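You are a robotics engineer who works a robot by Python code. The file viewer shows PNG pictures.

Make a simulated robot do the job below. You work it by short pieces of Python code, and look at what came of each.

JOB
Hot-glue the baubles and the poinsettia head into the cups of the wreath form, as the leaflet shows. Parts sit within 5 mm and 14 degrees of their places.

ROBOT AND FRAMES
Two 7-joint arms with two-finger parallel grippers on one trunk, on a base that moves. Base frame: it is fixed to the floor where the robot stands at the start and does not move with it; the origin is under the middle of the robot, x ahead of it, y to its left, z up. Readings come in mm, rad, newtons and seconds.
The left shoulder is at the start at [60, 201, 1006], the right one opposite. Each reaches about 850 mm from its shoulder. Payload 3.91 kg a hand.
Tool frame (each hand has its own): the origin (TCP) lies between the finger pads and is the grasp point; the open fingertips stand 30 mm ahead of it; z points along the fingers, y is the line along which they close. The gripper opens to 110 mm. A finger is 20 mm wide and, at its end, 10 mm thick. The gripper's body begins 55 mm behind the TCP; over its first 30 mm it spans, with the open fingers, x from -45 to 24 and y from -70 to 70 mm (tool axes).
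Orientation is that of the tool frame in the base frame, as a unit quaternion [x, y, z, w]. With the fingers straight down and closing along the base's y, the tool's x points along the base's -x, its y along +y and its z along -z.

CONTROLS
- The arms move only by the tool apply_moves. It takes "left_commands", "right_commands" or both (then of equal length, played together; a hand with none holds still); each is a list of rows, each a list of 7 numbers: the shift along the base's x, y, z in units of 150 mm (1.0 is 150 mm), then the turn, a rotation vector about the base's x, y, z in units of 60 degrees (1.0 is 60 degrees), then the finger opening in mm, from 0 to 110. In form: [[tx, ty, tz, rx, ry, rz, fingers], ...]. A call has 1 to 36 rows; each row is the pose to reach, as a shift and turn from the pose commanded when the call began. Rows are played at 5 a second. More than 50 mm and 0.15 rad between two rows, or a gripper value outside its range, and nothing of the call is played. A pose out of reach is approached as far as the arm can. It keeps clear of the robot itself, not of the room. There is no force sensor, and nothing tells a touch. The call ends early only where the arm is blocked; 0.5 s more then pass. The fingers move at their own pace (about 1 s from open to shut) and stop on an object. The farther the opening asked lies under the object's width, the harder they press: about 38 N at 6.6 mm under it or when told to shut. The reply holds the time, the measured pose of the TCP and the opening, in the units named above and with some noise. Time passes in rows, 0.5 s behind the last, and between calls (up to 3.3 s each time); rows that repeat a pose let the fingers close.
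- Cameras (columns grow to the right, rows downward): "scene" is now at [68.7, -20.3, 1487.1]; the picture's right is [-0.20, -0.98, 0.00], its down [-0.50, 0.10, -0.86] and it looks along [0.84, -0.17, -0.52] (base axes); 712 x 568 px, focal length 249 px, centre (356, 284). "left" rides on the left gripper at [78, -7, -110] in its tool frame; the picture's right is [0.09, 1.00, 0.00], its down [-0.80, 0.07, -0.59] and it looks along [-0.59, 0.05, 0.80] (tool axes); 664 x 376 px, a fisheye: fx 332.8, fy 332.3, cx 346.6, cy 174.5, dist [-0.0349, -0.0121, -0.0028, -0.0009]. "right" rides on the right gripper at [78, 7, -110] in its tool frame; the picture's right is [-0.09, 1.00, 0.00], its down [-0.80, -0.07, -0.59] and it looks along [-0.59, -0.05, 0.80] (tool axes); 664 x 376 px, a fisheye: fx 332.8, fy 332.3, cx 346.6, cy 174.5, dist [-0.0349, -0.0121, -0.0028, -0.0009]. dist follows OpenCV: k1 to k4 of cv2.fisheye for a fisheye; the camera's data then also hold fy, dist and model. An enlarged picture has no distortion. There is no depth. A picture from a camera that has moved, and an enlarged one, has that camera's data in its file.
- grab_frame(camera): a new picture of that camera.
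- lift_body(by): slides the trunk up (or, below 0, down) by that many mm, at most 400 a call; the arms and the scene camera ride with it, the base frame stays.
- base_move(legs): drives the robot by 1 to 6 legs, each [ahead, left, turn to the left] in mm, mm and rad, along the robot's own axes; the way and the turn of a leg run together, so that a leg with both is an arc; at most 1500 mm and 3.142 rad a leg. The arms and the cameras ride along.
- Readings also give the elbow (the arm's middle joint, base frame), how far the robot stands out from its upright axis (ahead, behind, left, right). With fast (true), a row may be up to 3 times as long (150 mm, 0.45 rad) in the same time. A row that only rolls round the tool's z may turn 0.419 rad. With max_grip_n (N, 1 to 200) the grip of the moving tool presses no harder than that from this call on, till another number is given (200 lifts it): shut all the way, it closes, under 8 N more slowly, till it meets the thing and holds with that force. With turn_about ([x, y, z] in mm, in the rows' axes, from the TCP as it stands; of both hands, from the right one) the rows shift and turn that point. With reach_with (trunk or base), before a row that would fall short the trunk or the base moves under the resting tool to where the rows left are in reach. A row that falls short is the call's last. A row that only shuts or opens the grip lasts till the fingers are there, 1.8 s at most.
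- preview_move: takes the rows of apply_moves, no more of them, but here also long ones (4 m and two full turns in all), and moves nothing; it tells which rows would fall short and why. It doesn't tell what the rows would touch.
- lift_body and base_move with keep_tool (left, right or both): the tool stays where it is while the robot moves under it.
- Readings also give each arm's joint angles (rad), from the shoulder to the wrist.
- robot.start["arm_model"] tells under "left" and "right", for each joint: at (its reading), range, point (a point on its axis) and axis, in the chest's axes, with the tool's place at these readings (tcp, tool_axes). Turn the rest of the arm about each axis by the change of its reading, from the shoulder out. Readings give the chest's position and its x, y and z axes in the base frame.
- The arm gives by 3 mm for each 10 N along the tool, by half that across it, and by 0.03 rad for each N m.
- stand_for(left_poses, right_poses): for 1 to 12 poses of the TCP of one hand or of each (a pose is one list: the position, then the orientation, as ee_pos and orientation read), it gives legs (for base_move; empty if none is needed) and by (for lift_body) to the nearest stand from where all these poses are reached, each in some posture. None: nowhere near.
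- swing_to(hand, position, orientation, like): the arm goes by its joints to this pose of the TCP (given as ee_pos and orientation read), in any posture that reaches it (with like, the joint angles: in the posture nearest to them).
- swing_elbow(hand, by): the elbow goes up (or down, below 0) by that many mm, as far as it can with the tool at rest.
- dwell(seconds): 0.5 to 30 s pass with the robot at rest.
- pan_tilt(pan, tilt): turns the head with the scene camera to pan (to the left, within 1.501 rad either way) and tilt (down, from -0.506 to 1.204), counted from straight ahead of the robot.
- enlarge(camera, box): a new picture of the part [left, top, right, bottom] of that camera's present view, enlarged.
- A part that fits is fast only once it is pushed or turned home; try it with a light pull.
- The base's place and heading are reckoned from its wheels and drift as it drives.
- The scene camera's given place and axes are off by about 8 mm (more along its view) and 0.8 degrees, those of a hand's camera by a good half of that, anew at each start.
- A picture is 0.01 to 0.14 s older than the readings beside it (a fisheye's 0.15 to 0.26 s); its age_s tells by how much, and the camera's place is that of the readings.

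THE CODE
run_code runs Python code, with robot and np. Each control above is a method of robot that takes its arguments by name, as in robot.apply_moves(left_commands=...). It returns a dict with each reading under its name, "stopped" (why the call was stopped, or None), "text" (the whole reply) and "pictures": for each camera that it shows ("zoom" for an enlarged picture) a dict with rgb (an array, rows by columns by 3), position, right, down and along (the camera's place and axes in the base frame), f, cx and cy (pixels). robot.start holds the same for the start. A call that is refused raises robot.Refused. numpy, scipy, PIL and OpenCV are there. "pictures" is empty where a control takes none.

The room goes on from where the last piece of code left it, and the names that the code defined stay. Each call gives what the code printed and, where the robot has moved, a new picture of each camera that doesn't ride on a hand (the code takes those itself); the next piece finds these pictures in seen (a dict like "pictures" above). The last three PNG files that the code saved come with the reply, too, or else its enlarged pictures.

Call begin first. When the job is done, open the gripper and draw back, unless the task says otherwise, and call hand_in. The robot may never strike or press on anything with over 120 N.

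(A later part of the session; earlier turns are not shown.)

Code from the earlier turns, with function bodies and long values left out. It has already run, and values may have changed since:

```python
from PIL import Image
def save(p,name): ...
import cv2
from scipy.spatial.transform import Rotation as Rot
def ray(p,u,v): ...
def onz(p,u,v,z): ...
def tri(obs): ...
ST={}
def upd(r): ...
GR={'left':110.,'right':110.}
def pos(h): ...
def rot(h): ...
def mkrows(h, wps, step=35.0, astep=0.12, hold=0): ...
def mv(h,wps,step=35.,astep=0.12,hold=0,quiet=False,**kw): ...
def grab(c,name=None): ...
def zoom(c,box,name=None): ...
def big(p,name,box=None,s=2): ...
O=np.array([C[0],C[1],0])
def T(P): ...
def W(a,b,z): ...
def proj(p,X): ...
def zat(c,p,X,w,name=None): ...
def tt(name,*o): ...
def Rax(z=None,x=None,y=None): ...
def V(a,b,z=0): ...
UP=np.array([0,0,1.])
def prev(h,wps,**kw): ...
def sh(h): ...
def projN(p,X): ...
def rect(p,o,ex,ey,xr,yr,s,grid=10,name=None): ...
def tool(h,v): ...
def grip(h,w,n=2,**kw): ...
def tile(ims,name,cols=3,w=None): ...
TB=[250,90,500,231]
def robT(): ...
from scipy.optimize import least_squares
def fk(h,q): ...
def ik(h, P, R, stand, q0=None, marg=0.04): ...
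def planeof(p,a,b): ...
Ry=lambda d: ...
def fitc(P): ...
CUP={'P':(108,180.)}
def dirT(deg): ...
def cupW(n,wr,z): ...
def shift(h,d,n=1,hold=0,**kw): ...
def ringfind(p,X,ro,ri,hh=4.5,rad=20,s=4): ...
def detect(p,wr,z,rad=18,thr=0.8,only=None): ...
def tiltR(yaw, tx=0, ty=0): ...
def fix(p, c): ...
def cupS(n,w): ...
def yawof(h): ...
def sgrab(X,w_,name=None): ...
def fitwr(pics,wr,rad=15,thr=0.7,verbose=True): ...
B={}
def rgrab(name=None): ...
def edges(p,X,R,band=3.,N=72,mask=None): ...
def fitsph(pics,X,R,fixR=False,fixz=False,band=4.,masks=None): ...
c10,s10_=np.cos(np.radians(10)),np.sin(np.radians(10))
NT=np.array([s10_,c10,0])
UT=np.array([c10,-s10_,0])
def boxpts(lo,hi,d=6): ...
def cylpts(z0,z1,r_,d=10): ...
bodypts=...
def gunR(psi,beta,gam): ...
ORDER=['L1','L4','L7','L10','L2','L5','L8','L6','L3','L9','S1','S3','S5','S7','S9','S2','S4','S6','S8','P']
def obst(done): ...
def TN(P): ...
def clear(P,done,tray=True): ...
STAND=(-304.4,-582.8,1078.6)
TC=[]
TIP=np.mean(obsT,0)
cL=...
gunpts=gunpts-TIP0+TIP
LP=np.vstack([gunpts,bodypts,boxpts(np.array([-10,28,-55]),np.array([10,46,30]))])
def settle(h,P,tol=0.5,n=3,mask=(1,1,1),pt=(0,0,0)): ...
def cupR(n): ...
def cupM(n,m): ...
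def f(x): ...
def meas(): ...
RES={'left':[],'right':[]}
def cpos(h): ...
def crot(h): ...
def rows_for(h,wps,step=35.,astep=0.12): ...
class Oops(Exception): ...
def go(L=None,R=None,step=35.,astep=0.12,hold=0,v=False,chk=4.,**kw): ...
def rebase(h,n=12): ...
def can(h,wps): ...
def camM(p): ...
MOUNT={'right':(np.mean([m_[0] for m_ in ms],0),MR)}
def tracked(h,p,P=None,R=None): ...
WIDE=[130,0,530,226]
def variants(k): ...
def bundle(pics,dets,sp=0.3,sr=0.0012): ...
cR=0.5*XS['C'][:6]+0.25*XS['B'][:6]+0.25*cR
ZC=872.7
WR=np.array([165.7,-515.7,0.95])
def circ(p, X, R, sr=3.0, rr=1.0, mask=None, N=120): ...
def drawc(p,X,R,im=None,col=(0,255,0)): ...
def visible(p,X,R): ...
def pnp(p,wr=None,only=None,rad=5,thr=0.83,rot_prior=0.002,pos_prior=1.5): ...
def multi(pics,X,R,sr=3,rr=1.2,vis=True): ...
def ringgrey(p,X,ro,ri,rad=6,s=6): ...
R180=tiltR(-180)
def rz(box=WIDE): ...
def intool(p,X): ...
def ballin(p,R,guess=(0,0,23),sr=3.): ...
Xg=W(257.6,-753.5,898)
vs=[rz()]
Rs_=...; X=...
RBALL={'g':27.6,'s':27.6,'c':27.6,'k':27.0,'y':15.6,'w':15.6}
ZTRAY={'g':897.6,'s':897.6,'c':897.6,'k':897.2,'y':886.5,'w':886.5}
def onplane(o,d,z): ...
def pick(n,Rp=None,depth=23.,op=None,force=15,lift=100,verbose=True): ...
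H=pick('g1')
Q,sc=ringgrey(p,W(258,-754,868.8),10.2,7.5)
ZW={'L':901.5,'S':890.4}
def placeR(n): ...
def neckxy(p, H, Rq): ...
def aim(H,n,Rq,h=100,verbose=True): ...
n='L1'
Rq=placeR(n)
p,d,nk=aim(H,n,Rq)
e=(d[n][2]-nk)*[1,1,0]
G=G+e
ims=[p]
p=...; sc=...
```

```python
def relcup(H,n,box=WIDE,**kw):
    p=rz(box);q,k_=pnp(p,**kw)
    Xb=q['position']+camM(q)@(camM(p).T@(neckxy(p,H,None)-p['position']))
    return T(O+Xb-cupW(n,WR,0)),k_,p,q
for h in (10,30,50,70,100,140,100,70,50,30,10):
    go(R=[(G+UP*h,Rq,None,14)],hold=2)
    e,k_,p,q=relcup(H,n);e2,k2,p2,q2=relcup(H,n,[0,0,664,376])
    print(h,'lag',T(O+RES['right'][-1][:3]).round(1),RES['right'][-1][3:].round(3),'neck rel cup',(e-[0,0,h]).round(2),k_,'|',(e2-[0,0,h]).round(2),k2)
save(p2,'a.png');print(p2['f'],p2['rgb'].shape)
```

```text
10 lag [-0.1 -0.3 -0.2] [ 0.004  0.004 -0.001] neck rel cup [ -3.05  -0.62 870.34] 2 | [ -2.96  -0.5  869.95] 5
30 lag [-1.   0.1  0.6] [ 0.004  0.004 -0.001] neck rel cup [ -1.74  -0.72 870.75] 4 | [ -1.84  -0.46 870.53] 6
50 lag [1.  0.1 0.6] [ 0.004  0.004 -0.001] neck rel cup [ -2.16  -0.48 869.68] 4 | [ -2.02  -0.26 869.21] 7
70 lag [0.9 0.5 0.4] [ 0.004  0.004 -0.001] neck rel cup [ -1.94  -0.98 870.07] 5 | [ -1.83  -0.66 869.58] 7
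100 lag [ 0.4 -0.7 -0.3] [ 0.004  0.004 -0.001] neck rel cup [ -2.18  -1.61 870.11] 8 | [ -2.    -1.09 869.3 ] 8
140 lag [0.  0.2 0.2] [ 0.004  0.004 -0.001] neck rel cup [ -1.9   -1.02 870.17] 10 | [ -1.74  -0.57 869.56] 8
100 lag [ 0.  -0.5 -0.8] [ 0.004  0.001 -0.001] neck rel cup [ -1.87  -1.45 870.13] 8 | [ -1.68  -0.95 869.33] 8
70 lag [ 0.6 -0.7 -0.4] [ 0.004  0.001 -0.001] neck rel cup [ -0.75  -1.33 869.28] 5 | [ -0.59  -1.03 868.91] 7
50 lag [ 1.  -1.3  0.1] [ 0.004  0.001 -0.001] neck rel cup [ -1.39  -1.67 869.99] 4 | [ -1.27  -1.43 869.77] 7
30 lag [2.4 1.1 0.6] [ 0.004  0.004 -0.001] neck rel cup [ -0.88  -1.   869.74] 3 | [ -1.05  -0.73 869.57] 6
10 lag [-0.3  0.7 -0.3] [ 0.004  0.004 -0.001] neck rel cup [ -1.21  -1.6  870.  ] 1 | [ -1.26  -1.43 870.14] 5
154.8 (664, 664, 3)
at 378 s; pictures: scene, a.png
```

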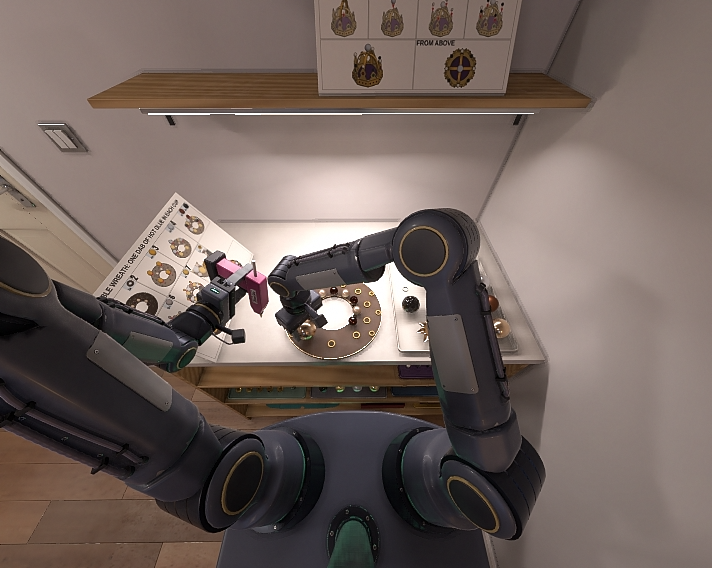

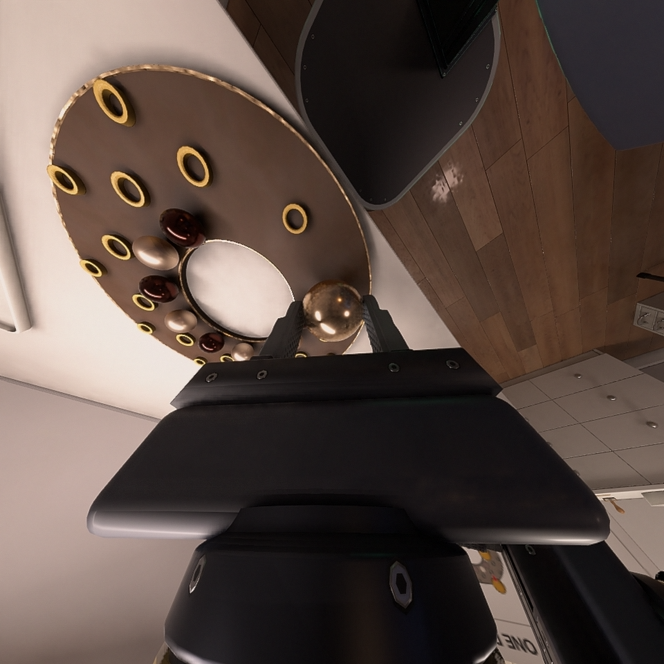

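```python
RPARK=(W(150,-730,1020),R180)
go(R=[(G+UP*100,Rq,None,25),RPARK])
for it in range(2):
    obsL=[(c,{k:v[0] for k,v in detect(fix(c,cL),WR,ZC,rad=7,thr=0.72).items()}) for _,_,_,_,c in TC]
    def f(x):
        res=[]
        for p,d in obsL:
            q=fix(p,x)
            for n,uv in d.items(): res+=list(proj(q,cupW(n,WR,ZC))-uv)
        return np.r_[res,x[:3]/10,x[3:6]/0.03]
    s_=least_squares(f,cL,loss='soft_l1',x_scale=[1,1,1,.003,.003,.003]); cL=s_.x
print(cL[:3].round(2),np.degrees(cL[3:]).round(2),'rms',np.sqrt(np.mean(s_.fun[:-6]**2)).round(2),len(s_.fun))
def obst(done):
    o=[(cupW(n,WR,901.5),27.6) if n[0]=='L' else (cupW(n,WR,890.5),15.6) for n in done if n!='P']
    o+=[(W(WR[0],WR[1],880.5)+dirT(WR[2]+124-31*i)*74,14) for i in range(9)]
    return o
GP={}
near=LP[np.linalg.norm(LP-TIP,axis=1)<400]
for i,n in enumerate(ORDER):
    best=None
    for psi in (35,45,55,65):
        for beta in (-4,4,12,18):
            for gam in (-2,4,10,16,22):
                R=gunR(psi,beta,gam);P=cupW(n,WR,ZC)-R.apply(TIP);pts=P+R.apply(near);pts=pts[pts[:,2]<1075]
                c,de=clear(pts,ORDER[:i])
                sc=min(c,11)+min(de,50)*0.3-0.03*abs(psi-45)-0.04*abs(beta-12)-0.04*abs(gam-10)
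                if best is None or sc>best[0]: best=(sc,psi,beta,gam,c,de)
    GP[n]=best[1:4];R=gunR(*GP[n]);P=cupW(n,WR,ZC)-R.apply(TIP)
    e,q,el,wr_=ik('left',P,R,STAND)
    print(n,GP[n],np.round(best[4:]),e,q,wr_)
```

```text
[2.03 3.86 7.67] [ 0.76 -0.84 -0.47] rms 0.66 30
L1 (45, 12, 10) [ 20. 106.] 0.0 [-0.23  0.62 -0.68  2.43 -1.13 -1.37  1.31] [ -35. -307. 1041.]
L4 (45, 12, 10) [16. 97.] 0.0 [-0.22  0.8  -0.62  1.89 -1.12 -1.21  1.7 ] [ 124. -296. 1041.]
L7 (45, 12, 10) [ 27. 236.] 0.0 [-0.52  0.91 -0.48  1.89 -0.71 -1.    1.55] [ 127. -455. 1041.]
L10 (45, 12, 10) [ 25. 231.] 0.0 [-0.66  0.8  -0.46  2.43 -0.48 -1.29  1.25] [ -33. -450. 1041.]
L2 (45, 12, 10) [11. 77.] 0.0 [-0.17  0.65 -0.7   2.24 -1.22 -1.34  1.47] [  13. -273. 1041.]
L5 (45, 12, 16) [ 11. 149.] 0.0 [-0.34  0.86 -0.58  1.84 -0.98 -1.11  1.59] [ 146. -355. 1042.]
L8 (45, 12, 10) [ 24. 260.] 0.0 [-0.63  0.89 -0.46  2.05 -0.55 -1.05  1.43] [  75. -484. 1041.]
L6 (45, 18, 4) [ 13. 203.] 0.0 [-0.41  0.91 -0.52  1.72 -0.99 -0.88  1.89] [ 178. -408. 1057.]
L3 (45, 12, 16) [12. 82.] 0.0 [-0.21  0.71 -0.68  2.09 -1.17 -1.29  1.48] [  62. -279. 1042.]
L9 (45, 12, 10) [ 14. 259.] 0.0 [-0.7   0.85 -0.45  2.24 -0.45 -1.15  1.33] [  17. -482. 1041.]
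S1 (35, -4, -2) [ 6. 41.] 0.0 [ 0.21  0.79 -0.62  2.37 -1.25 -1.82  1.35] [ -70. -240.  979.]
S3 (35, 12, -2) [-3. 58.] 0.0 [-0.11  0.77 -0.63  1.91 -1.06 -1.2   1.88] [ 105. -252. 1035.]
S5 (35, 18, -2) [ 10. 185.] 0.0 [-0.34  0.92 -0.51  1.64 -0.88 -0.8   1.98] [ 197. -385. 1053.]
S7 (45, 18, 10) [ 12. 296.] 0.0 [-0.66  0.94 -0.48  1.82 -0.64 -0.8   1.61] [ 131. -513. 1059.]
S9 (45, 12, 16) [ 11. 279.] 0.0 [-0.85  0.86 -0.42  2.37 -0.26 -1.23  1.17] [ -36. -505. 1042.]
S2 (35, 12, 10) [-3. 67.] 0.0 [-0.14  0.65 -0.71  2.21 -1.09 -1.31  1.5 ] [  18. -259. 1041.]
S4 (35, 12, -2) [  6. 102.] 0.0 [-0.19  0.86 -0.56  1.75 -0.95 -1.06  1.92] [ 161. -302. 1035.]
S6 (45, 18, -2) [ 10. 230.] 0.0 [-0.42  0.97 -0.47  1.6  -0.96 -0.8   2.02] [ 202. -441. 1053.]
S8 (45, 12, 10) [ 11. 290.] 0.0 [-0.75  0.91 -0.43  2.1  -0.39 -1.06  1.37] [  45. -518. 1041.]
P (45, 12, 10) [ 20. 169.] 0.0 [-0.44  0.7  -0.57  2.56 -0.79 -1.39  1.2 ] [ -60. -379. 1041.]
at 381 s; pictures: scene
```

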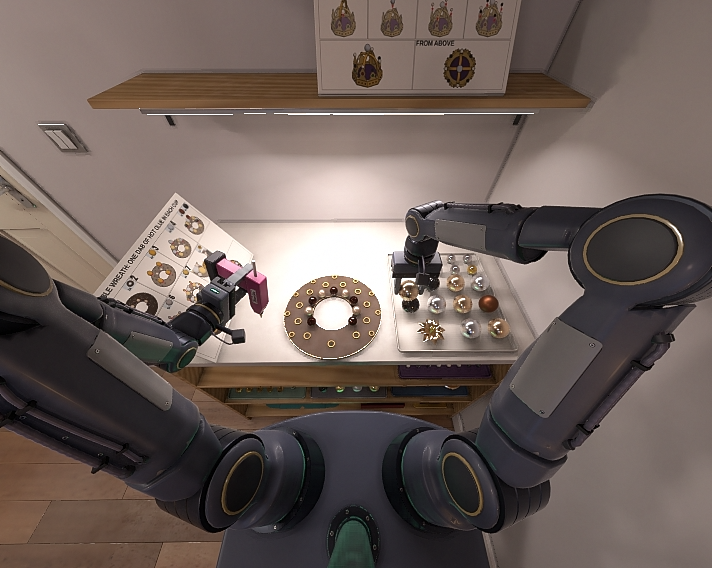

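```python
def gunpose(n,h):
    R=gunR(*GP[n]); return cupW(n,WR,ZC+h)-R.apply(TIP),R
def lzoom(box):
    z=zoom('left',box)
    Rm=Rot.from_matrix(camM(z))*MOUNT['left'][1].inv()
    Pm=0.5*(z['position']-Rm.apply(MOUNT['left'][0]))+0.5*pos('left')
    return fix(tracked('left',z,0.6*Pm+0.4*cpos('left'),Rm),cL)
def view(p,X,half=30,s=7):
    # perspective-free look at X along the line of sight, upright
    d=X-p['position'];d/=np.linalg.norm(d);ex=np.cross(d,UP);ex/=np.linalg.norm(ex);ey=np.cross(ex,d)
    return rect(p,X,ex,ey,(-half,half),(-half,half),s,grid=0)
LB=[575,40,664,129]
def look(n,name='a.png'):
    X=cupW(n,WR,ZC)
    a=sgrab(X,40);b=lzoom(LB);c=fix(zat('right',grab('right'),X,70),cR)
    ims=[view(a,X),view(b,X),view(c,X)]
    if name: tile(ims,name,3)
    return ims,(a,b,c)
n='L1'
go(L=[gunpose(n,80),gunpose(n,25)+(None,20),gunpose(n,6)+(None,7)],hold=2,v=True)
ims,ps=look(n)
```

```text
left t 384.5 T [ 106.6 -448.3 1004. ] grip 57.1 elbowT [ -61. -327. 1358.] j [-0.23, 0.59, -0.684, 2.447, -1.141, -1.353, 1.321]
at 385 s; pictures: scene, a.png
```

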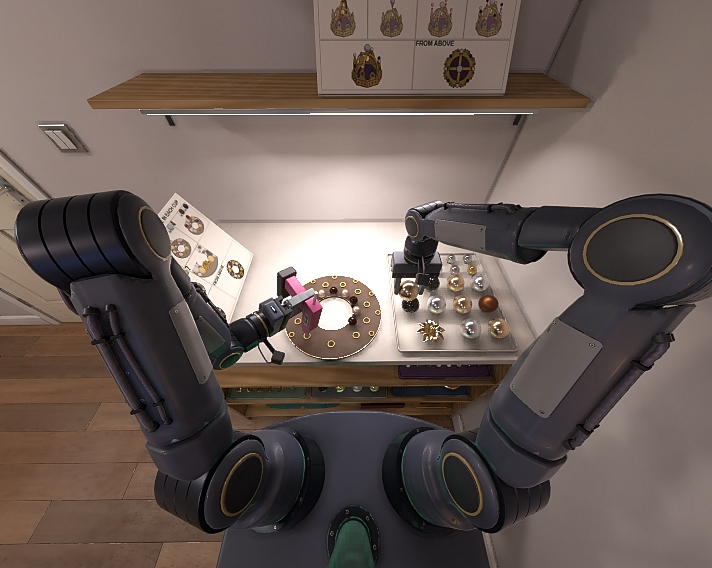

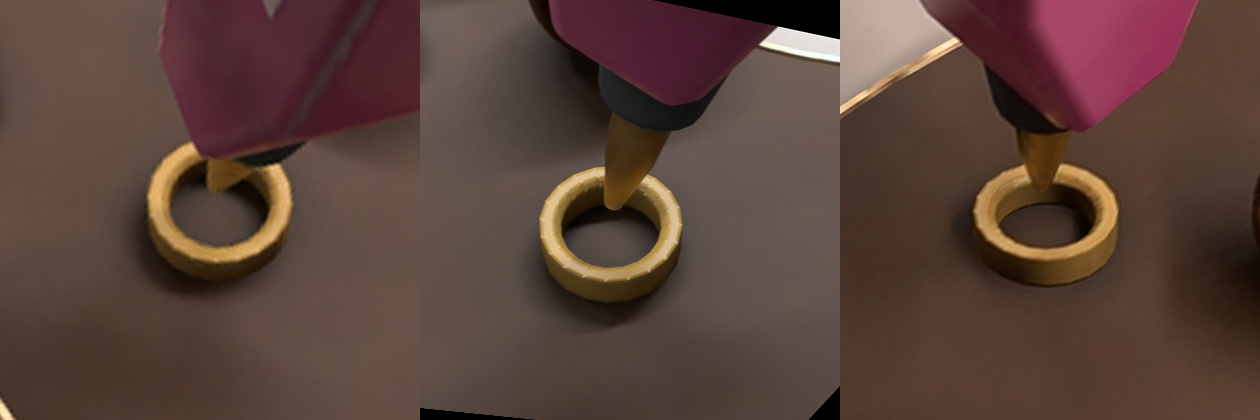

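```python
from scipy.spatial import cKDTree
RHP=np.vstack([boxpts(np.array([-45,-70,-125]),np.array([24,70,-55]),15),cylpts(-265,-125,58,20),boxpts(np.array([55,-30,-140]),np.array([105,30,-90]),15),boxpts(np.array([-10,-50,-55]),np.array([10,50,50]),15)])
vol=np.vstack([cupW(n_,WR,925+h)+placeR(n_).apply(RHP) for n_ in CUP for h in (0,60,130)])
kd=cKDTree(vol)
stick=np.array([TIP-NT*u for u in range(165,215,10)]);LP2=np.vstack([LP[::3],stick])
res=[]
for a in (20,80,140):
    for b in (-260,-220,-180):
        for z in (1120,1180,1240,1300):
            for o_ in ((0,10,0),(20,10,8),(40,12,8)):
                R=gunR(*o_);pts=W(a,b,z)+R.apply(LP2);c1=kd.query(pts)[0].min();de=clear(pts[::2],[],False)[1]
                res.append((round(min(c1,de)),round(c1),round(de),a,b,z,o_))
res.sort(key=lambda r_:-r_[0])
for z in (1120,1180,1240,1300):
    for r_ in [r_ for r_ in res if r_[5]==z][:3]: print(r_,ik('left',W(*r_[3:6]),gunR(*r_[6]),STAND))
```

```text
(25, 25, 36, 20, -220, 1120, (20, 10, 8)) (0.0, array([ 0.28, -0.22, -0.81,  2.34, -1.81, -1.14,  1.93]), array([-316., -286., 1396.]), array([-170., -151., 1156.]))
(22, 22, 33, 20, -220, 1120, (0, 10, 0)) (0.0, array([ 0.27, -0.42, -0.64,  2.56, -1.36, -0.73,  1.84]), array([-377., -309., 1382.]), array([-182., -220., 1156.]))
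(22, 22, 35, 80, -220, 1120, (20, 10, 8)) (0.0, array([ 0.06, -0.08, -0.86,  2.26, -1.63, -1.06,  1.9 ]), array([-272., -267., 1396.]), array([-110., -151., 1156.]))
(39, 39, 44, 20, -220, 1180, (40, 12, 8)) (0.0, array([ 0.25, -0.19, -0.74,  2.03, -2.11, -1.42,  2.26]), array([-309., -282., 1396.]), array([-134.,  -91., 1223.]))
(31, 60, 31, 20, -180, 1180, (20, 10, 8)) (0.0, array([ 0.38, -0.29, -0.68,  2.14, -1.94, -1.17,  2.23]), array([-337., -304., 1395.]), array([-170., -111., 1216.]))
(29, 46, 29, 80, -180, 1180, (20, 10, 8)) (0.0, array([ 0.17, -0.18, -0.72,  2.07, -1.82, -1.05,  2.22]), array([-304., -276., 1395.]), array([-110., -111., 1216.]))
(70, 73, 70, 20, -180, 1240, (20, 10, 8)) (0.0, array([ 0.47, -0.39, -0.49,  2.03, -2.01, -1.16,  2.48]), array([-360., -329., 1392.]), array([-170., -111., 1276.]))
(68, 85, 68, 20, -180, 1240, (40, 12, 8)) (0.0, array([ 0.26, -0.19, -0.73,  1.8 , -2.12, -1.54,  2.45]), array([-309., -283., 1396.]), array([-134.,  -51., 1283.]))
(68, 71, 68, 80, -180, 1240, (40, 12, 8)) (0.0, array([ 0.07, -0.07, -0.83,  1.72, -2.04, -1.46,  2.47]), array([-268., -267., 1396.]), array([ -74.,  -51., 1283.]))
(100, 100, 118, 20, -180, 1300, (40, 12, 8)) (0.0, array([ 0.3 , -0.25, -0.6 ,  1.67, -2.14, -1.56,  2.66]), array([-325., -292., 1395.]), array([-134.,  -51., 1343.]))
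(87, 87, 122, 20, -180, 1300, (20, 10, 8)) (0.0, array([ 0.54, -0.44, -0.36,  1.89, -2.06, -1.19,  2.7 ]), array([-369., -345., 1392.]), array([-170., -111., 1336.]))
(85, 85, 118, 80, -180, 1300, (40, 12, 8)) (0.0, array([ 0.12, -0.13, -0.69,  1.59, -2.09, -1.46,  2.68]), array([-289., -271., 1395.]), array([ -74.,  -51., 1343.]))
at 385 s; pictures: none, as the robot has not moved
```

```python
LPARK=(W(50,-180,1260),gunR(35,12,8)); LVIA=(W(70,-300,1200),gunR(40,12,9))
RPARK=(W(150,-860,1030),R180)
FULL=[0,0,664,376]
def absrows(h,rows):
    return [(cpos(h)+np.array(r_[:3])*150,Rot.from_rotvec(np.array(r_[3:6])*np.pi/3)*crot(h)) for r_ in rows]
def paircheck(L,R,step,astep):
    a=absrows('left',rows_for('left',L,step,astep)[0]);b=absrows('right',rows_for('right',R,step,astep)[0]);n=max(len(a),len(b))
    a+=[a[-1]]*(n-len(a));b+=[b[-1]]*(n-len(b))
    return min(cKDTree(y[0]+y[1].apply(RHP)).query(x[0]+x[1].apply(LP2))[0].min() for x,y in zip(a,b))
def squeeze(n,lo=42,pics=True):
    out=[]
    w1=grip('left',lo,2); t1=ST['time_s']
    if pics: out.append(view(lzoom(LB),cupW(n,WR,ZC)))
    upd(robot.apply_moves(left_commands=[[0,0,0,0,0,0,float(g)] for g in (47,51,55)]));GR['left']=55
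    print('  squeeze',w1,'->',ST['left_grip_width'],'t',t1)
    return out,t1
def place(H,n,Rq=None,press=1.5,lift=95,op=None,off=np.zeros(3),left=None,zseat=None):
    Rq=placeR(n) if Rq is None else Rq; R=H['R']; zs=zseat or ZW[n[0]]
    G=cupW(n,WR,zs)-Rq.apply(H['b']); ims=[]
    Rw_=[(G+UP*125,Rq),(G+UP*92,Rq,None,17)]
    if left:
        for dl in range(0,14):
            R_=[(None,None)]*dl+Rw_
            c=paircheck(left,R_,45,0.14)
            if c>45: break
        assert c>45,c
        go(L=left,R=R_,step=45,astep=0.14,hold=1)
    else: go(R=Rw_,step=45,astep=0.14,hold=1)
    p=rz();d=detect(p,WR,ZC,rad=5,thr=0.72);nk=neckxy(p,H,Rq);ims.append(view(p,cupW(n,WR,ZC)))
    if n in d: e=(d[n][2]-nk)*[1,1,0]
    elif d: e=(np.mean([v[2]-cupW(k,WR,ZC) for k,v in d.items()],0)+cupW(n,WR,ZC)-nk)*[1,1,0]
    else: e=(cupW(n,WR,ZC)-nk)*[1,1,0]
    print('  hover corr',T(O+e)[:2].round(1),'own cup' if n in d else 'others',len(d),'cup off model',T(O+d[n][2]-cupW(n,WR,ZC))[:2].round(1) if n in d else None)
    assert np.linalg.norm(e)<6
    G=G+e
    go(R=[(G+UP*50,Rq,None,42),(G+UP*11,Rq,None,20)],hold=1)
    e,k_,p,q=relcup(H,n,FULL,only=[c_ for c_ in CUP if c_ not in DONE and c_!=n])
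    print('  low',e.round(1),k_)
    if k_>=2 and 0.5<np.hypot(e[0],e[1])<3: G=G-V(e[0],e[1])*0.8
    go(R=[(G+UP*8,Rq,None,4),(G-UP*press,Rq,None,2.5)],hold=2,chk=9)
    ts=ST['time_s'];lag=RES['right'][-1][2]
    e,k_,p,q=relcup(H,n,FULL,only=[c_ for c_ in CUP if c_ not in DONE and c_!=n]);b,sc=ballin(rz(),R,H['b'],sr=3)
    print('  seated t',ts,'lag',round(lag,1),'centre z',round(e[2]+R+4,1),e[:2].round(1),k_,'slip',(b-H['b']).round(1))
    H['Gs']=G;H['Rq']=Rq;H['lag']=lag;H['zc']=e[2]+R+4;H['slip']=b-H['b']
    return ims
def release(H,n,op=None,lift=95):
    R=H['R'];G,Rq=H['Gs'],H['Rq']
    go(R=[(G-UP*0.3,Rq)],hold=1,chk=9)
    grip('right',op or 2*R+8,2)
    p=rz();b,sc=ballin(p,R,H['b'],sr=3);print('  released, moved',(b-H['b']).round(1))
    go(R=[(G+UP*15,Rq,None,8),(G+UP*lift,Rq,None,30)],hold=1)
    DONE.append(n)
    return check(n,R)
def check(n,R,p=None):
    p=rz() if p is None else p; q,k_=pnp(p,only=[c_ for c_ in CUP if c_ not in DONE])
    X=cupW(n,WR,ZW[n[0]]);d,R2,sc,D=circ(q,X,R,sr=4,rr=1.);Y=q['position']+d*D*R/R2;Y2=onplane(q['position'],d,X[2])
    print('  check',n,'off',T(O+Y-X).round(1),'on plane',T(O+Y2-X)[:2].round(1),'cups',k_,'score',round(sc,2))
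    return drawc(q,X,R)
DONE=[]
go(R=[RPARK])
tipref=zoom('left',LB)
ims,t1=squeeze('L1')
ims.append(view(lzoom(LB),cupW('L1',WR,ZC)))
go(L=[gunpose('L1',30)+(None,12),gunpose('L1',80)],step=45)
ims.append(view(lzoom([500,0,664,164]),cupW('L1',WR,ZC)));ims.append(view(sgrab(cupW('L1',WR,ZC),40),cupW('L1',WR,ZC)))
ims+=place(H,'L1',left=[LVIA,LPARK])
tile(ims,'a.png',3)
```

```text
squeeze 53.8 -> 56.8 t 387.4
  hover corr [-0.5 -0.1] own cup 7 cup off model [-0.6  0.1]
  low [ -1.6   0.2 880.7] 5
  seated t 396.4 lag 2.4 centre z 902.3 [0.5 0.6] 5 slip [-0.1 -0.1 -0. ]
at 396 s; pictures: scene, a.png
```

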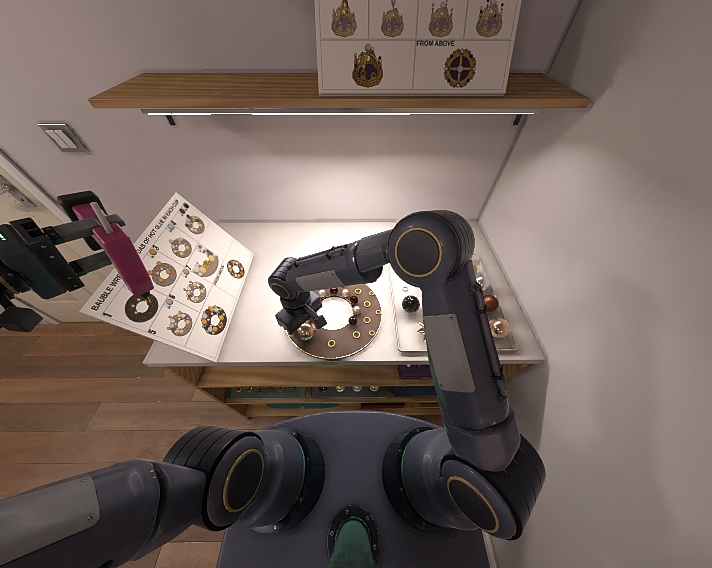

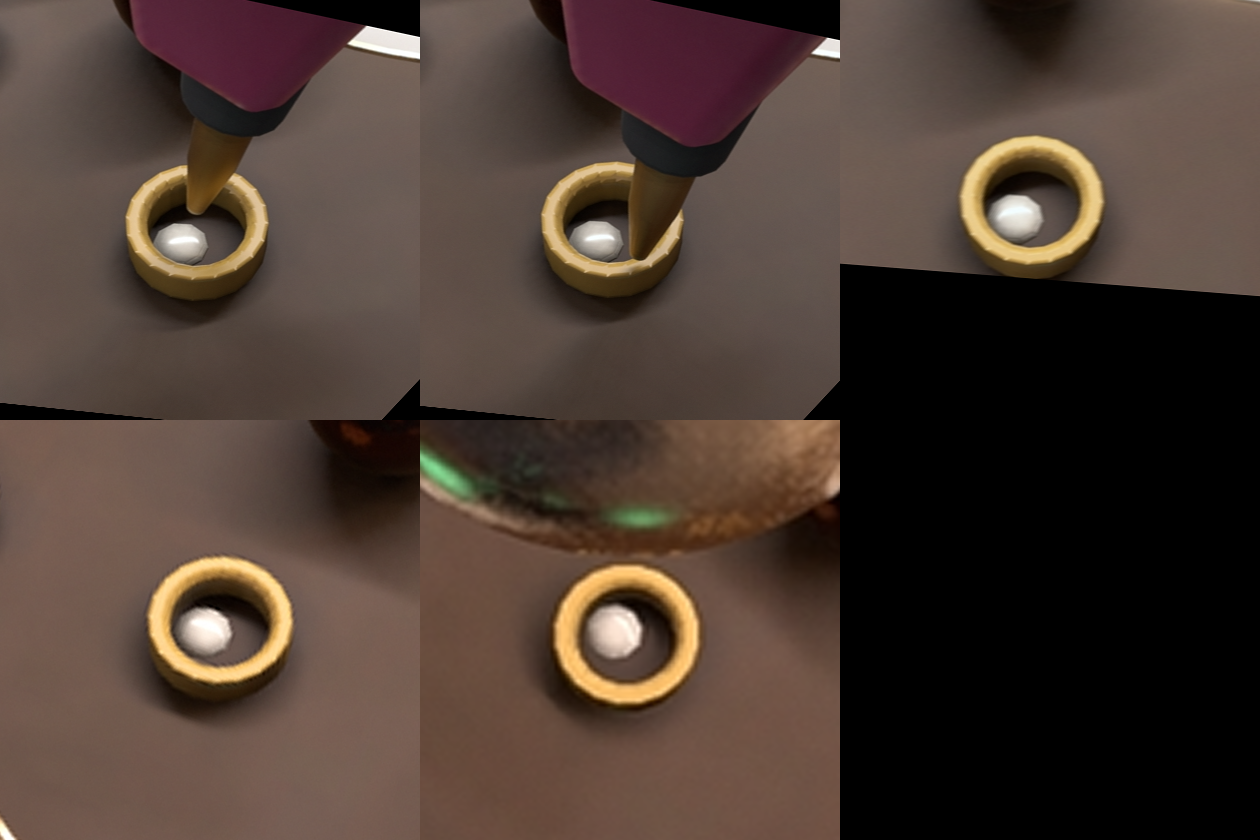

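```python
upd(robot.dwell(seconds=4))
im=release(H,'L1');Image.fromarray(im).save('b.png')
now=grab('left')
tile([TC[0][4],now],'a.png',2)
tile([tipref,zoom('left',LB),zoom('left',TB)],'c.png',3,w=440);sh('left')
```

```text
released, moved [ 0.6  0.4 -0.8]
  check L1 off [-0.3 -0.3  1.6] on plane [0.  0.1] cups 11 score 0.77
left t 404.0 T [  51.4 -179.8 1260.3] grip 56.8 elbowT [-349. -260. 1371.] j [-0.157, -0.328, -0.89, 1.78, -2.246, -1.257, 2.653]
at 404 s; pictures: scene, b.png, a.png, c.png
```

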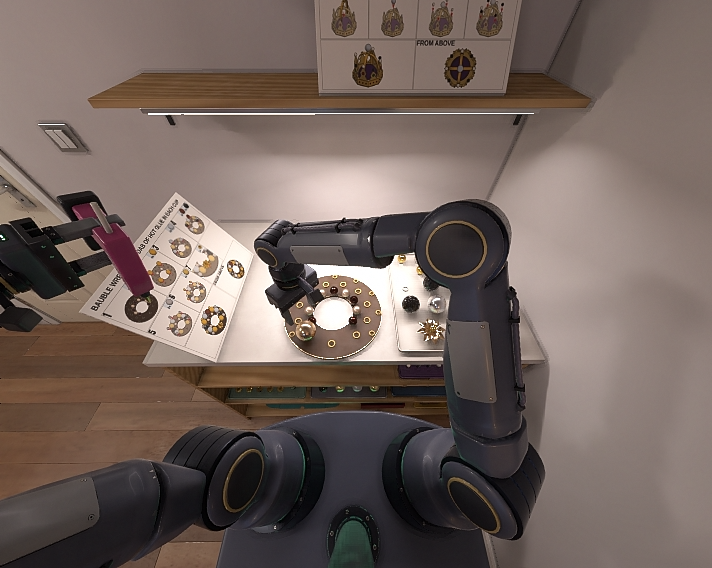

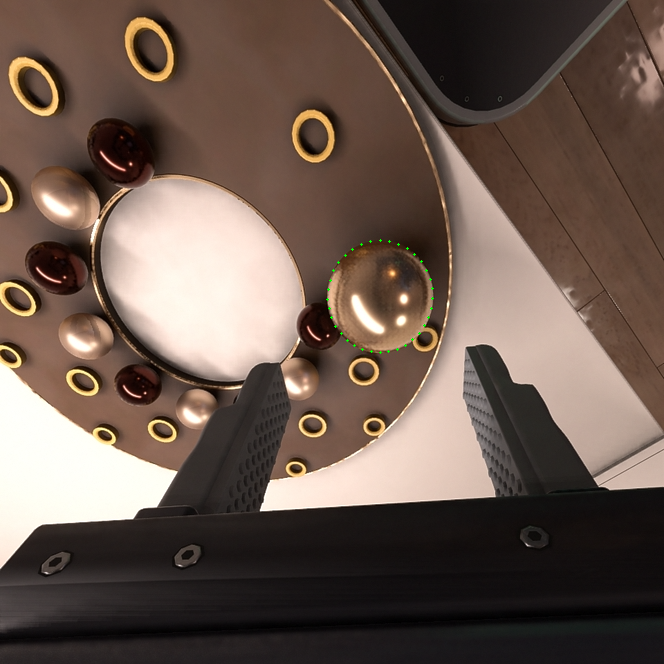

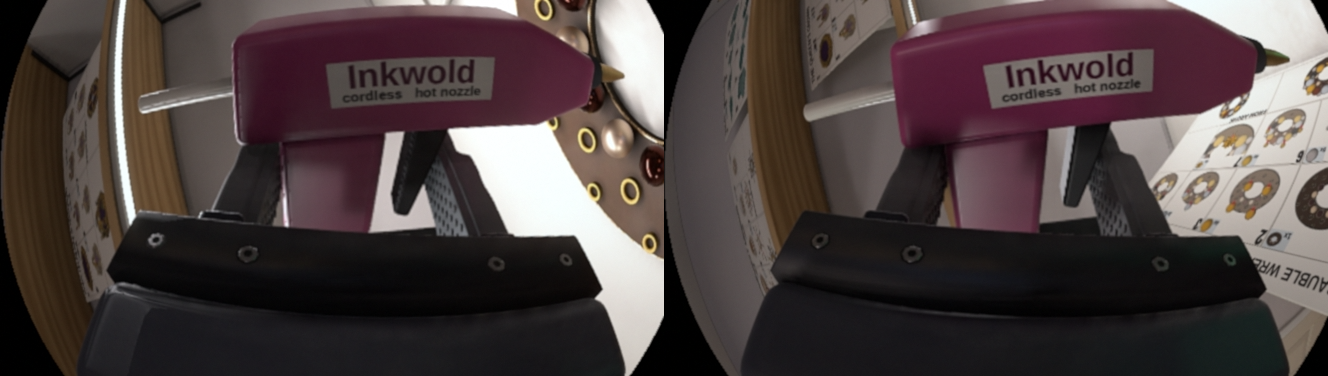

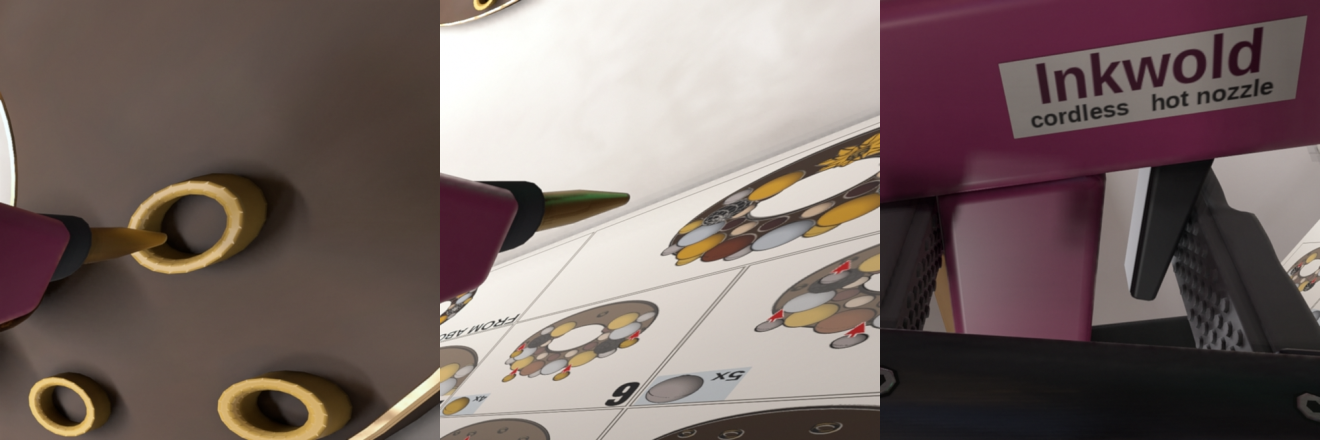

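```python
def tipray(z,u,v):
    q=fix(tracked('left',z,np.zeros(3),Rot.identity()),cL); o,d=ray(q,u,v); return o+d*(6.2-o[2])/d[2]
znow=zoom('left',LB)
def findtip(z,ref=None):
    pass
a=tipray(tipref,166*1.509,238*1.509);b=tipray(znow,189.5*1.509,197*1.509);print(a,b,b-a)
Image.fromarray(np.hstack([cv2.resize(tipref['rgb'][280:420,130:330],None,fx=3,fy=3),cv2.resize(znow['rgb'][230:370,150:350],None,fx=3,fy=3)])).save('a.png')
H=pick('g2');tile(H['ims'],'b.png',3,w=400);sh('right')
go(R=[RPARK],v=True)
```

```text
[ 57.91105338 121.22743973   6.2       ] [ 66.44546753 119.55295198   6.2       ] [ 8.53441415 -1.67448775  0.        ]
g2 hover [ 259.9 -913.7  897.6] moved [ 0.2 -0.5] R 27.8 score 0.74
  at grasp [ 0.78 -0.48 22.82] [ 0.68 -0.49 23.  ] 0.73
  at grasp [ 0.63 -0.79 22.72] [ 0.47 -0.81 23.  ] 0.73
  at grasp [-0.23  0.03 21.98] [-0.81 -0.02 23.  ] 0.74
  closed 54.7 [-0.32  0.03 21.93] lifted [-0.27 -0.02 21.96] 0.78
right t 414.1 T [ 259.7 -914.6 1021.1] grip 54.7 elbowT [ -40. -903. 1321.] j [0.133, 0.654, -0.016, 1.192, -0.353, 1.26, -0.045]
right t 415.3 T [ 150.5 -859.1 1029.6] grip 54.7 elbowT [-126. -898. 1374.] j [0.061, 0.353, 0.021, 1.7, -0.4, 1.105, 0.14]
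at 415 s; pictures: scene, a.png, b.png
```

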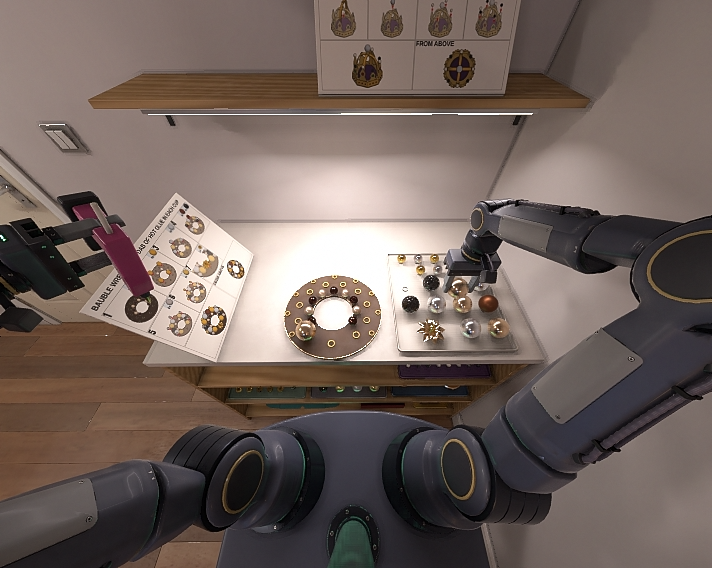

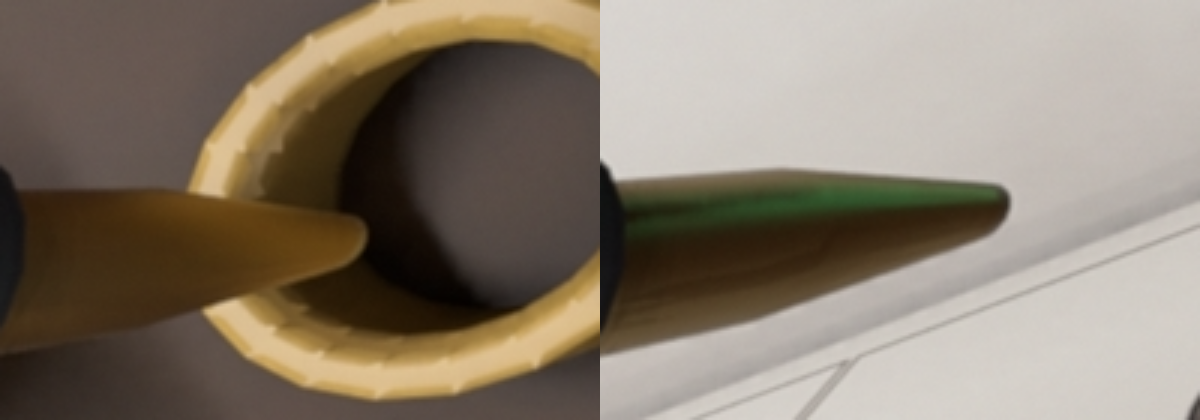

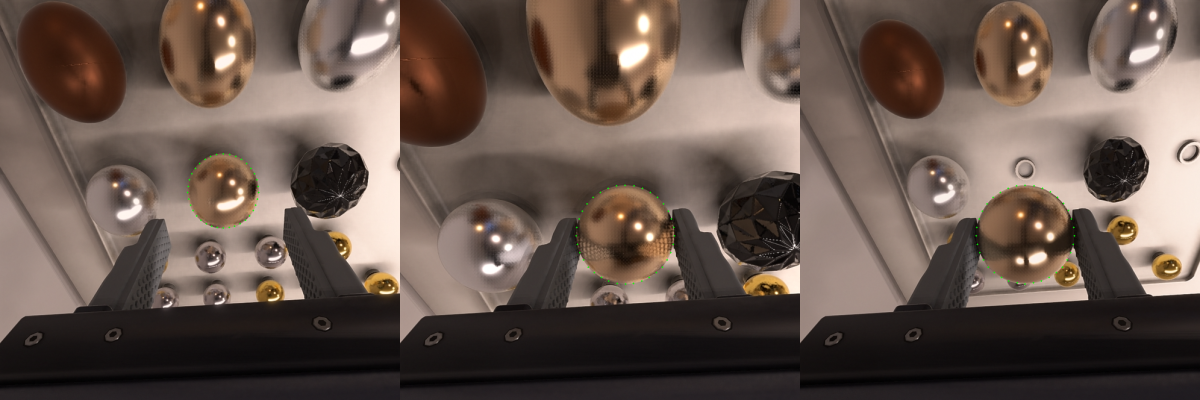

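```python
def regun(dx,dy,dz=0):
    global TIP,gunpts,LP,LP2,c10,s10_,NT,UT,GANG
    da=dx/143.; GANG+=da; Rr=Rot.from_rotvec([0,0,-da]); new=TIP+[dx,dy,dz]
    gunpts=Rr.apply(gunpts-TIP)+new; TIP=new; c10,s10_=np.cos(GANG),np.sin(GANG); NT=np.array([s10_,c10,0]);UT=np.array([c10,-s10_,0])
    LP=np.vstack([gunpts,bodypts,boxpts(np.array([-10,28,-55]),np.array([10,46,30]))]); LP2=np.vstack([LP[::3],[TIP-NT*u for u in range(165,215,10)]])
GANG=np.radians(10); regun(8.2,-1.8)
n='L4'
go(L=[LVIA,gunpose(n,85),gunpose(n,25)+(None,20),gunpose(n,8)+(None,7)],step=45,hold=2,v=True)
ims,ps=look(n,None)
print(grip('left',0,3,max_grip_n=13))
ims2,ps=look(n,None);tile(ims+ims2,'a.png',3)
tile([zoom('left',TB)],'b.png',1,w=440)
```

```text
left t 419.5 T [ 268.3 -437.9 1009.2] grip 56.9 elbowT [ -14. -353. 1326.] j [-0.239, 0.766, -0.63, 1.902, -1.133, -1.192, 1.649]
55.4
at 421 s; pictures: scene, a.png, b.png
```

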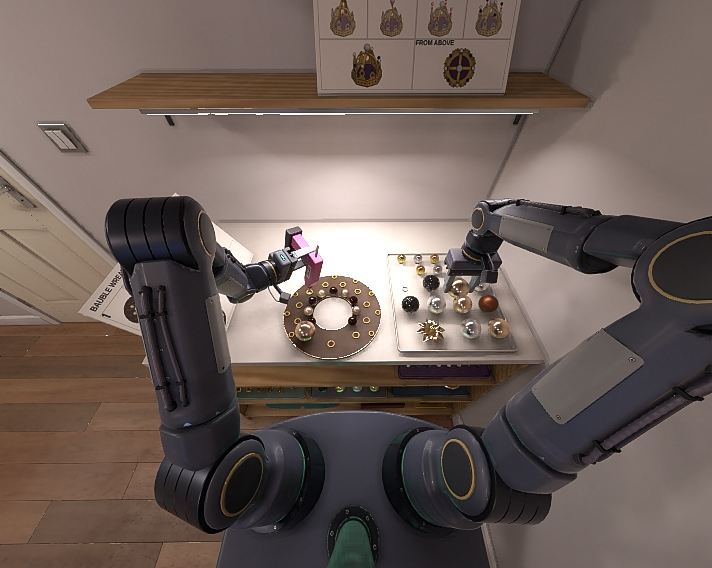

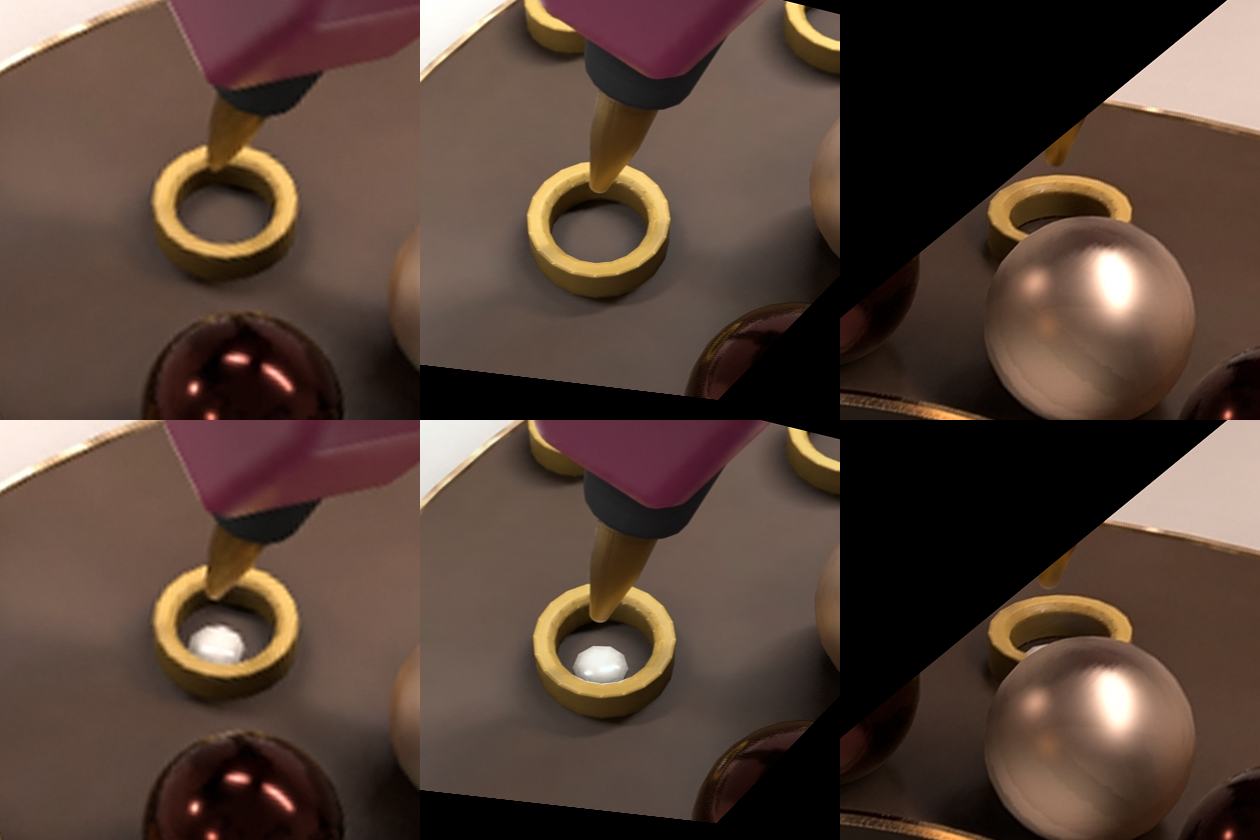

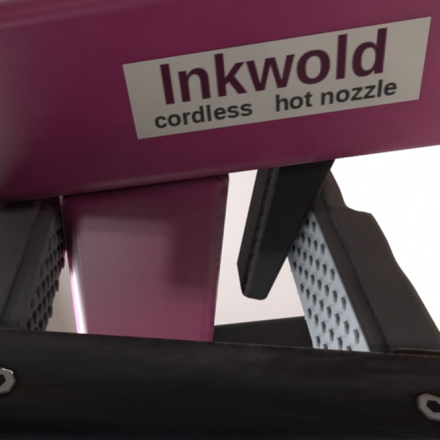

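```python
print(grip('left',0,2,max_grip_n=9),ST['time_s'])
ims=[view(lzoom(LB),cupW(n,WR,ZC))]
go(L=[gunpose(n,30)+(None,12),gunpose(n,80)],step=45);print(ST['left_grip_width'])
ims+=place(H,n,left=[LVIA,LPARK])
upd(robot.dwell(seconds=3))
ims.append(cv2.resize(release(H,n),(420,420)));ims+=[cv2.resize(zoom('left',TB)['rgb'],(420,420)),cv2.resize(zoom('left',LB)['rgb'],(420,420)),cv2.resize(znow['rgb'],(420,420))]
tile(ims,'a.png',3);sh('left')
```

```text
55.4 421.1
55.4
  hover corr [-0.6 -0.1] own cup 8 cup off model [-0.1 -0.6]
  low [ -0.   -0.5 885.8] 6
  seated t 428.7 lag 1.9 centre z 902.9 [ 0.2 -0.4] 8 slip [-0.1 -0.  -0. ]
  released, moved [-0.4 -0.4  0. ]
  check L4 off [ 2.  -2.  -2.6] on plane [ 1.5 -1.4] cups 12 score 0.79
left t 434.6 T [  52.4 -179.8 1258.6] grip 55.4 elbowT [-360. -248. 1369.] j [-0.216, -0.354, -0.922, 1.787, -2.271, -1.223, 2.665]
at 435 s; pictures: scene, a.png
```

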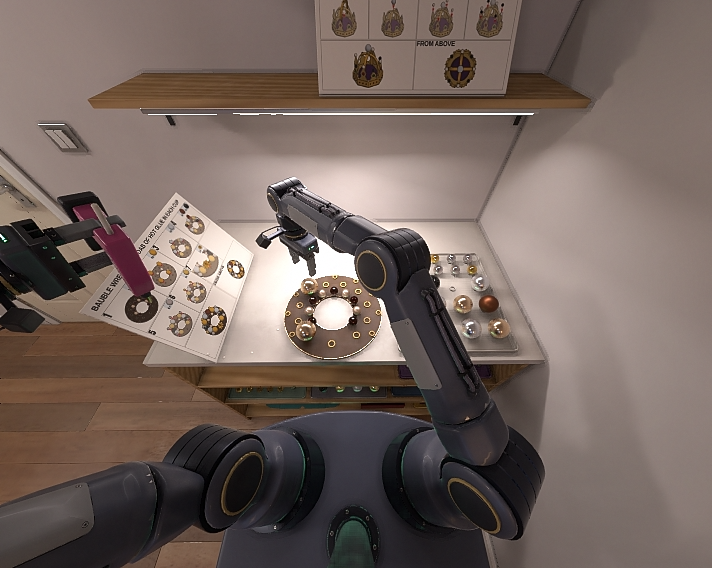

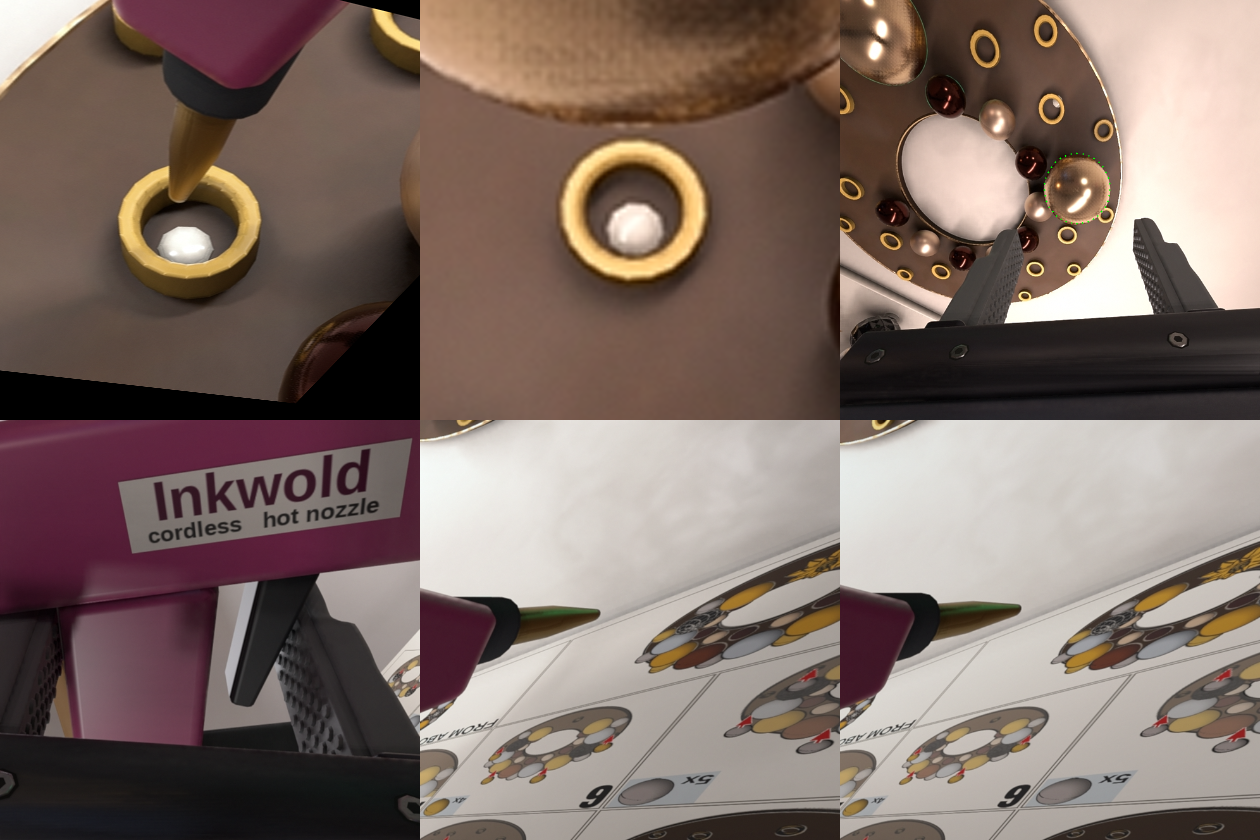

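```python
p=rz();z1=fix(zat('right',grab('right'),cupW('L3',WR,ZC),90),cR)
a=sgrab(W(100,-200,900),150);b=sgrab(W(160,-450,870),90)
l=grab('left')
tile([z1['rgb'][:568],a,b,l],'a.png',2)
```

```text
at 435 s; pictures: a.png
```

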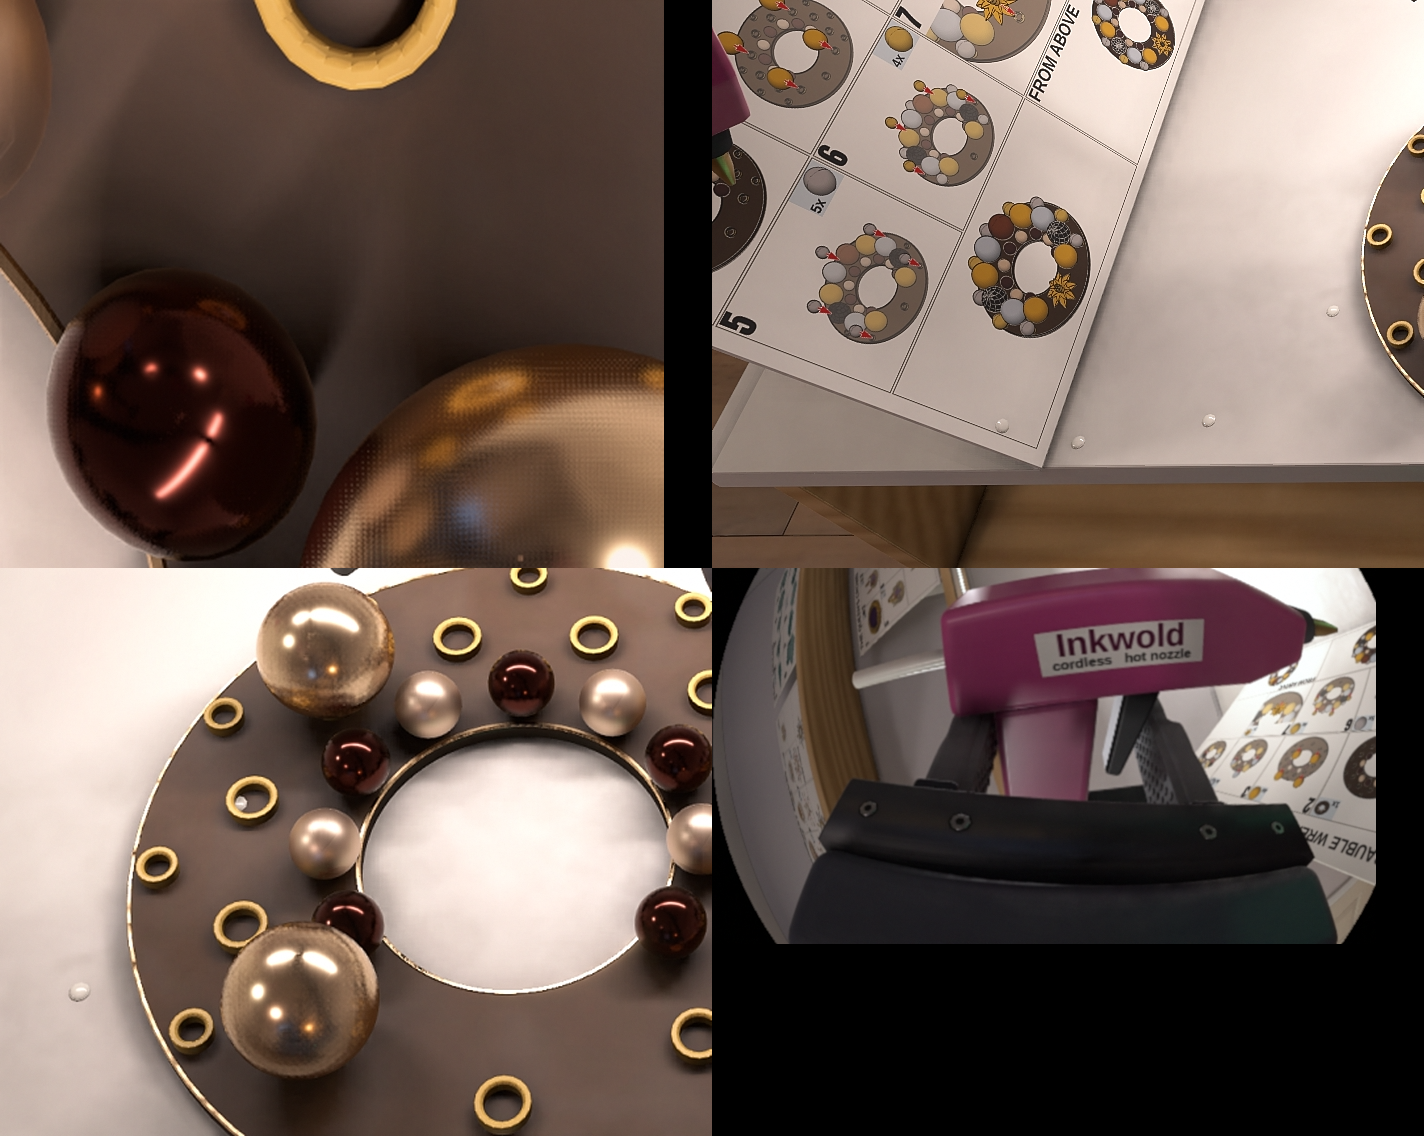

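```python
t0=zoom('left',TB);n0=zoom('left',LB)
print(grip('left',55,3),ST['time_s'])
t1_=zoom('left',TB);n1=zoom('left',LB)
a=sgrab(W(30,-200,880),70)
tile([t0,t1_,cv2.resize(a['rgb'],(664,530)),n0,n1],'a.png',3,w=440)
```

```text
64.1 436.2
at 437 s; pictures: scene, a.png
```

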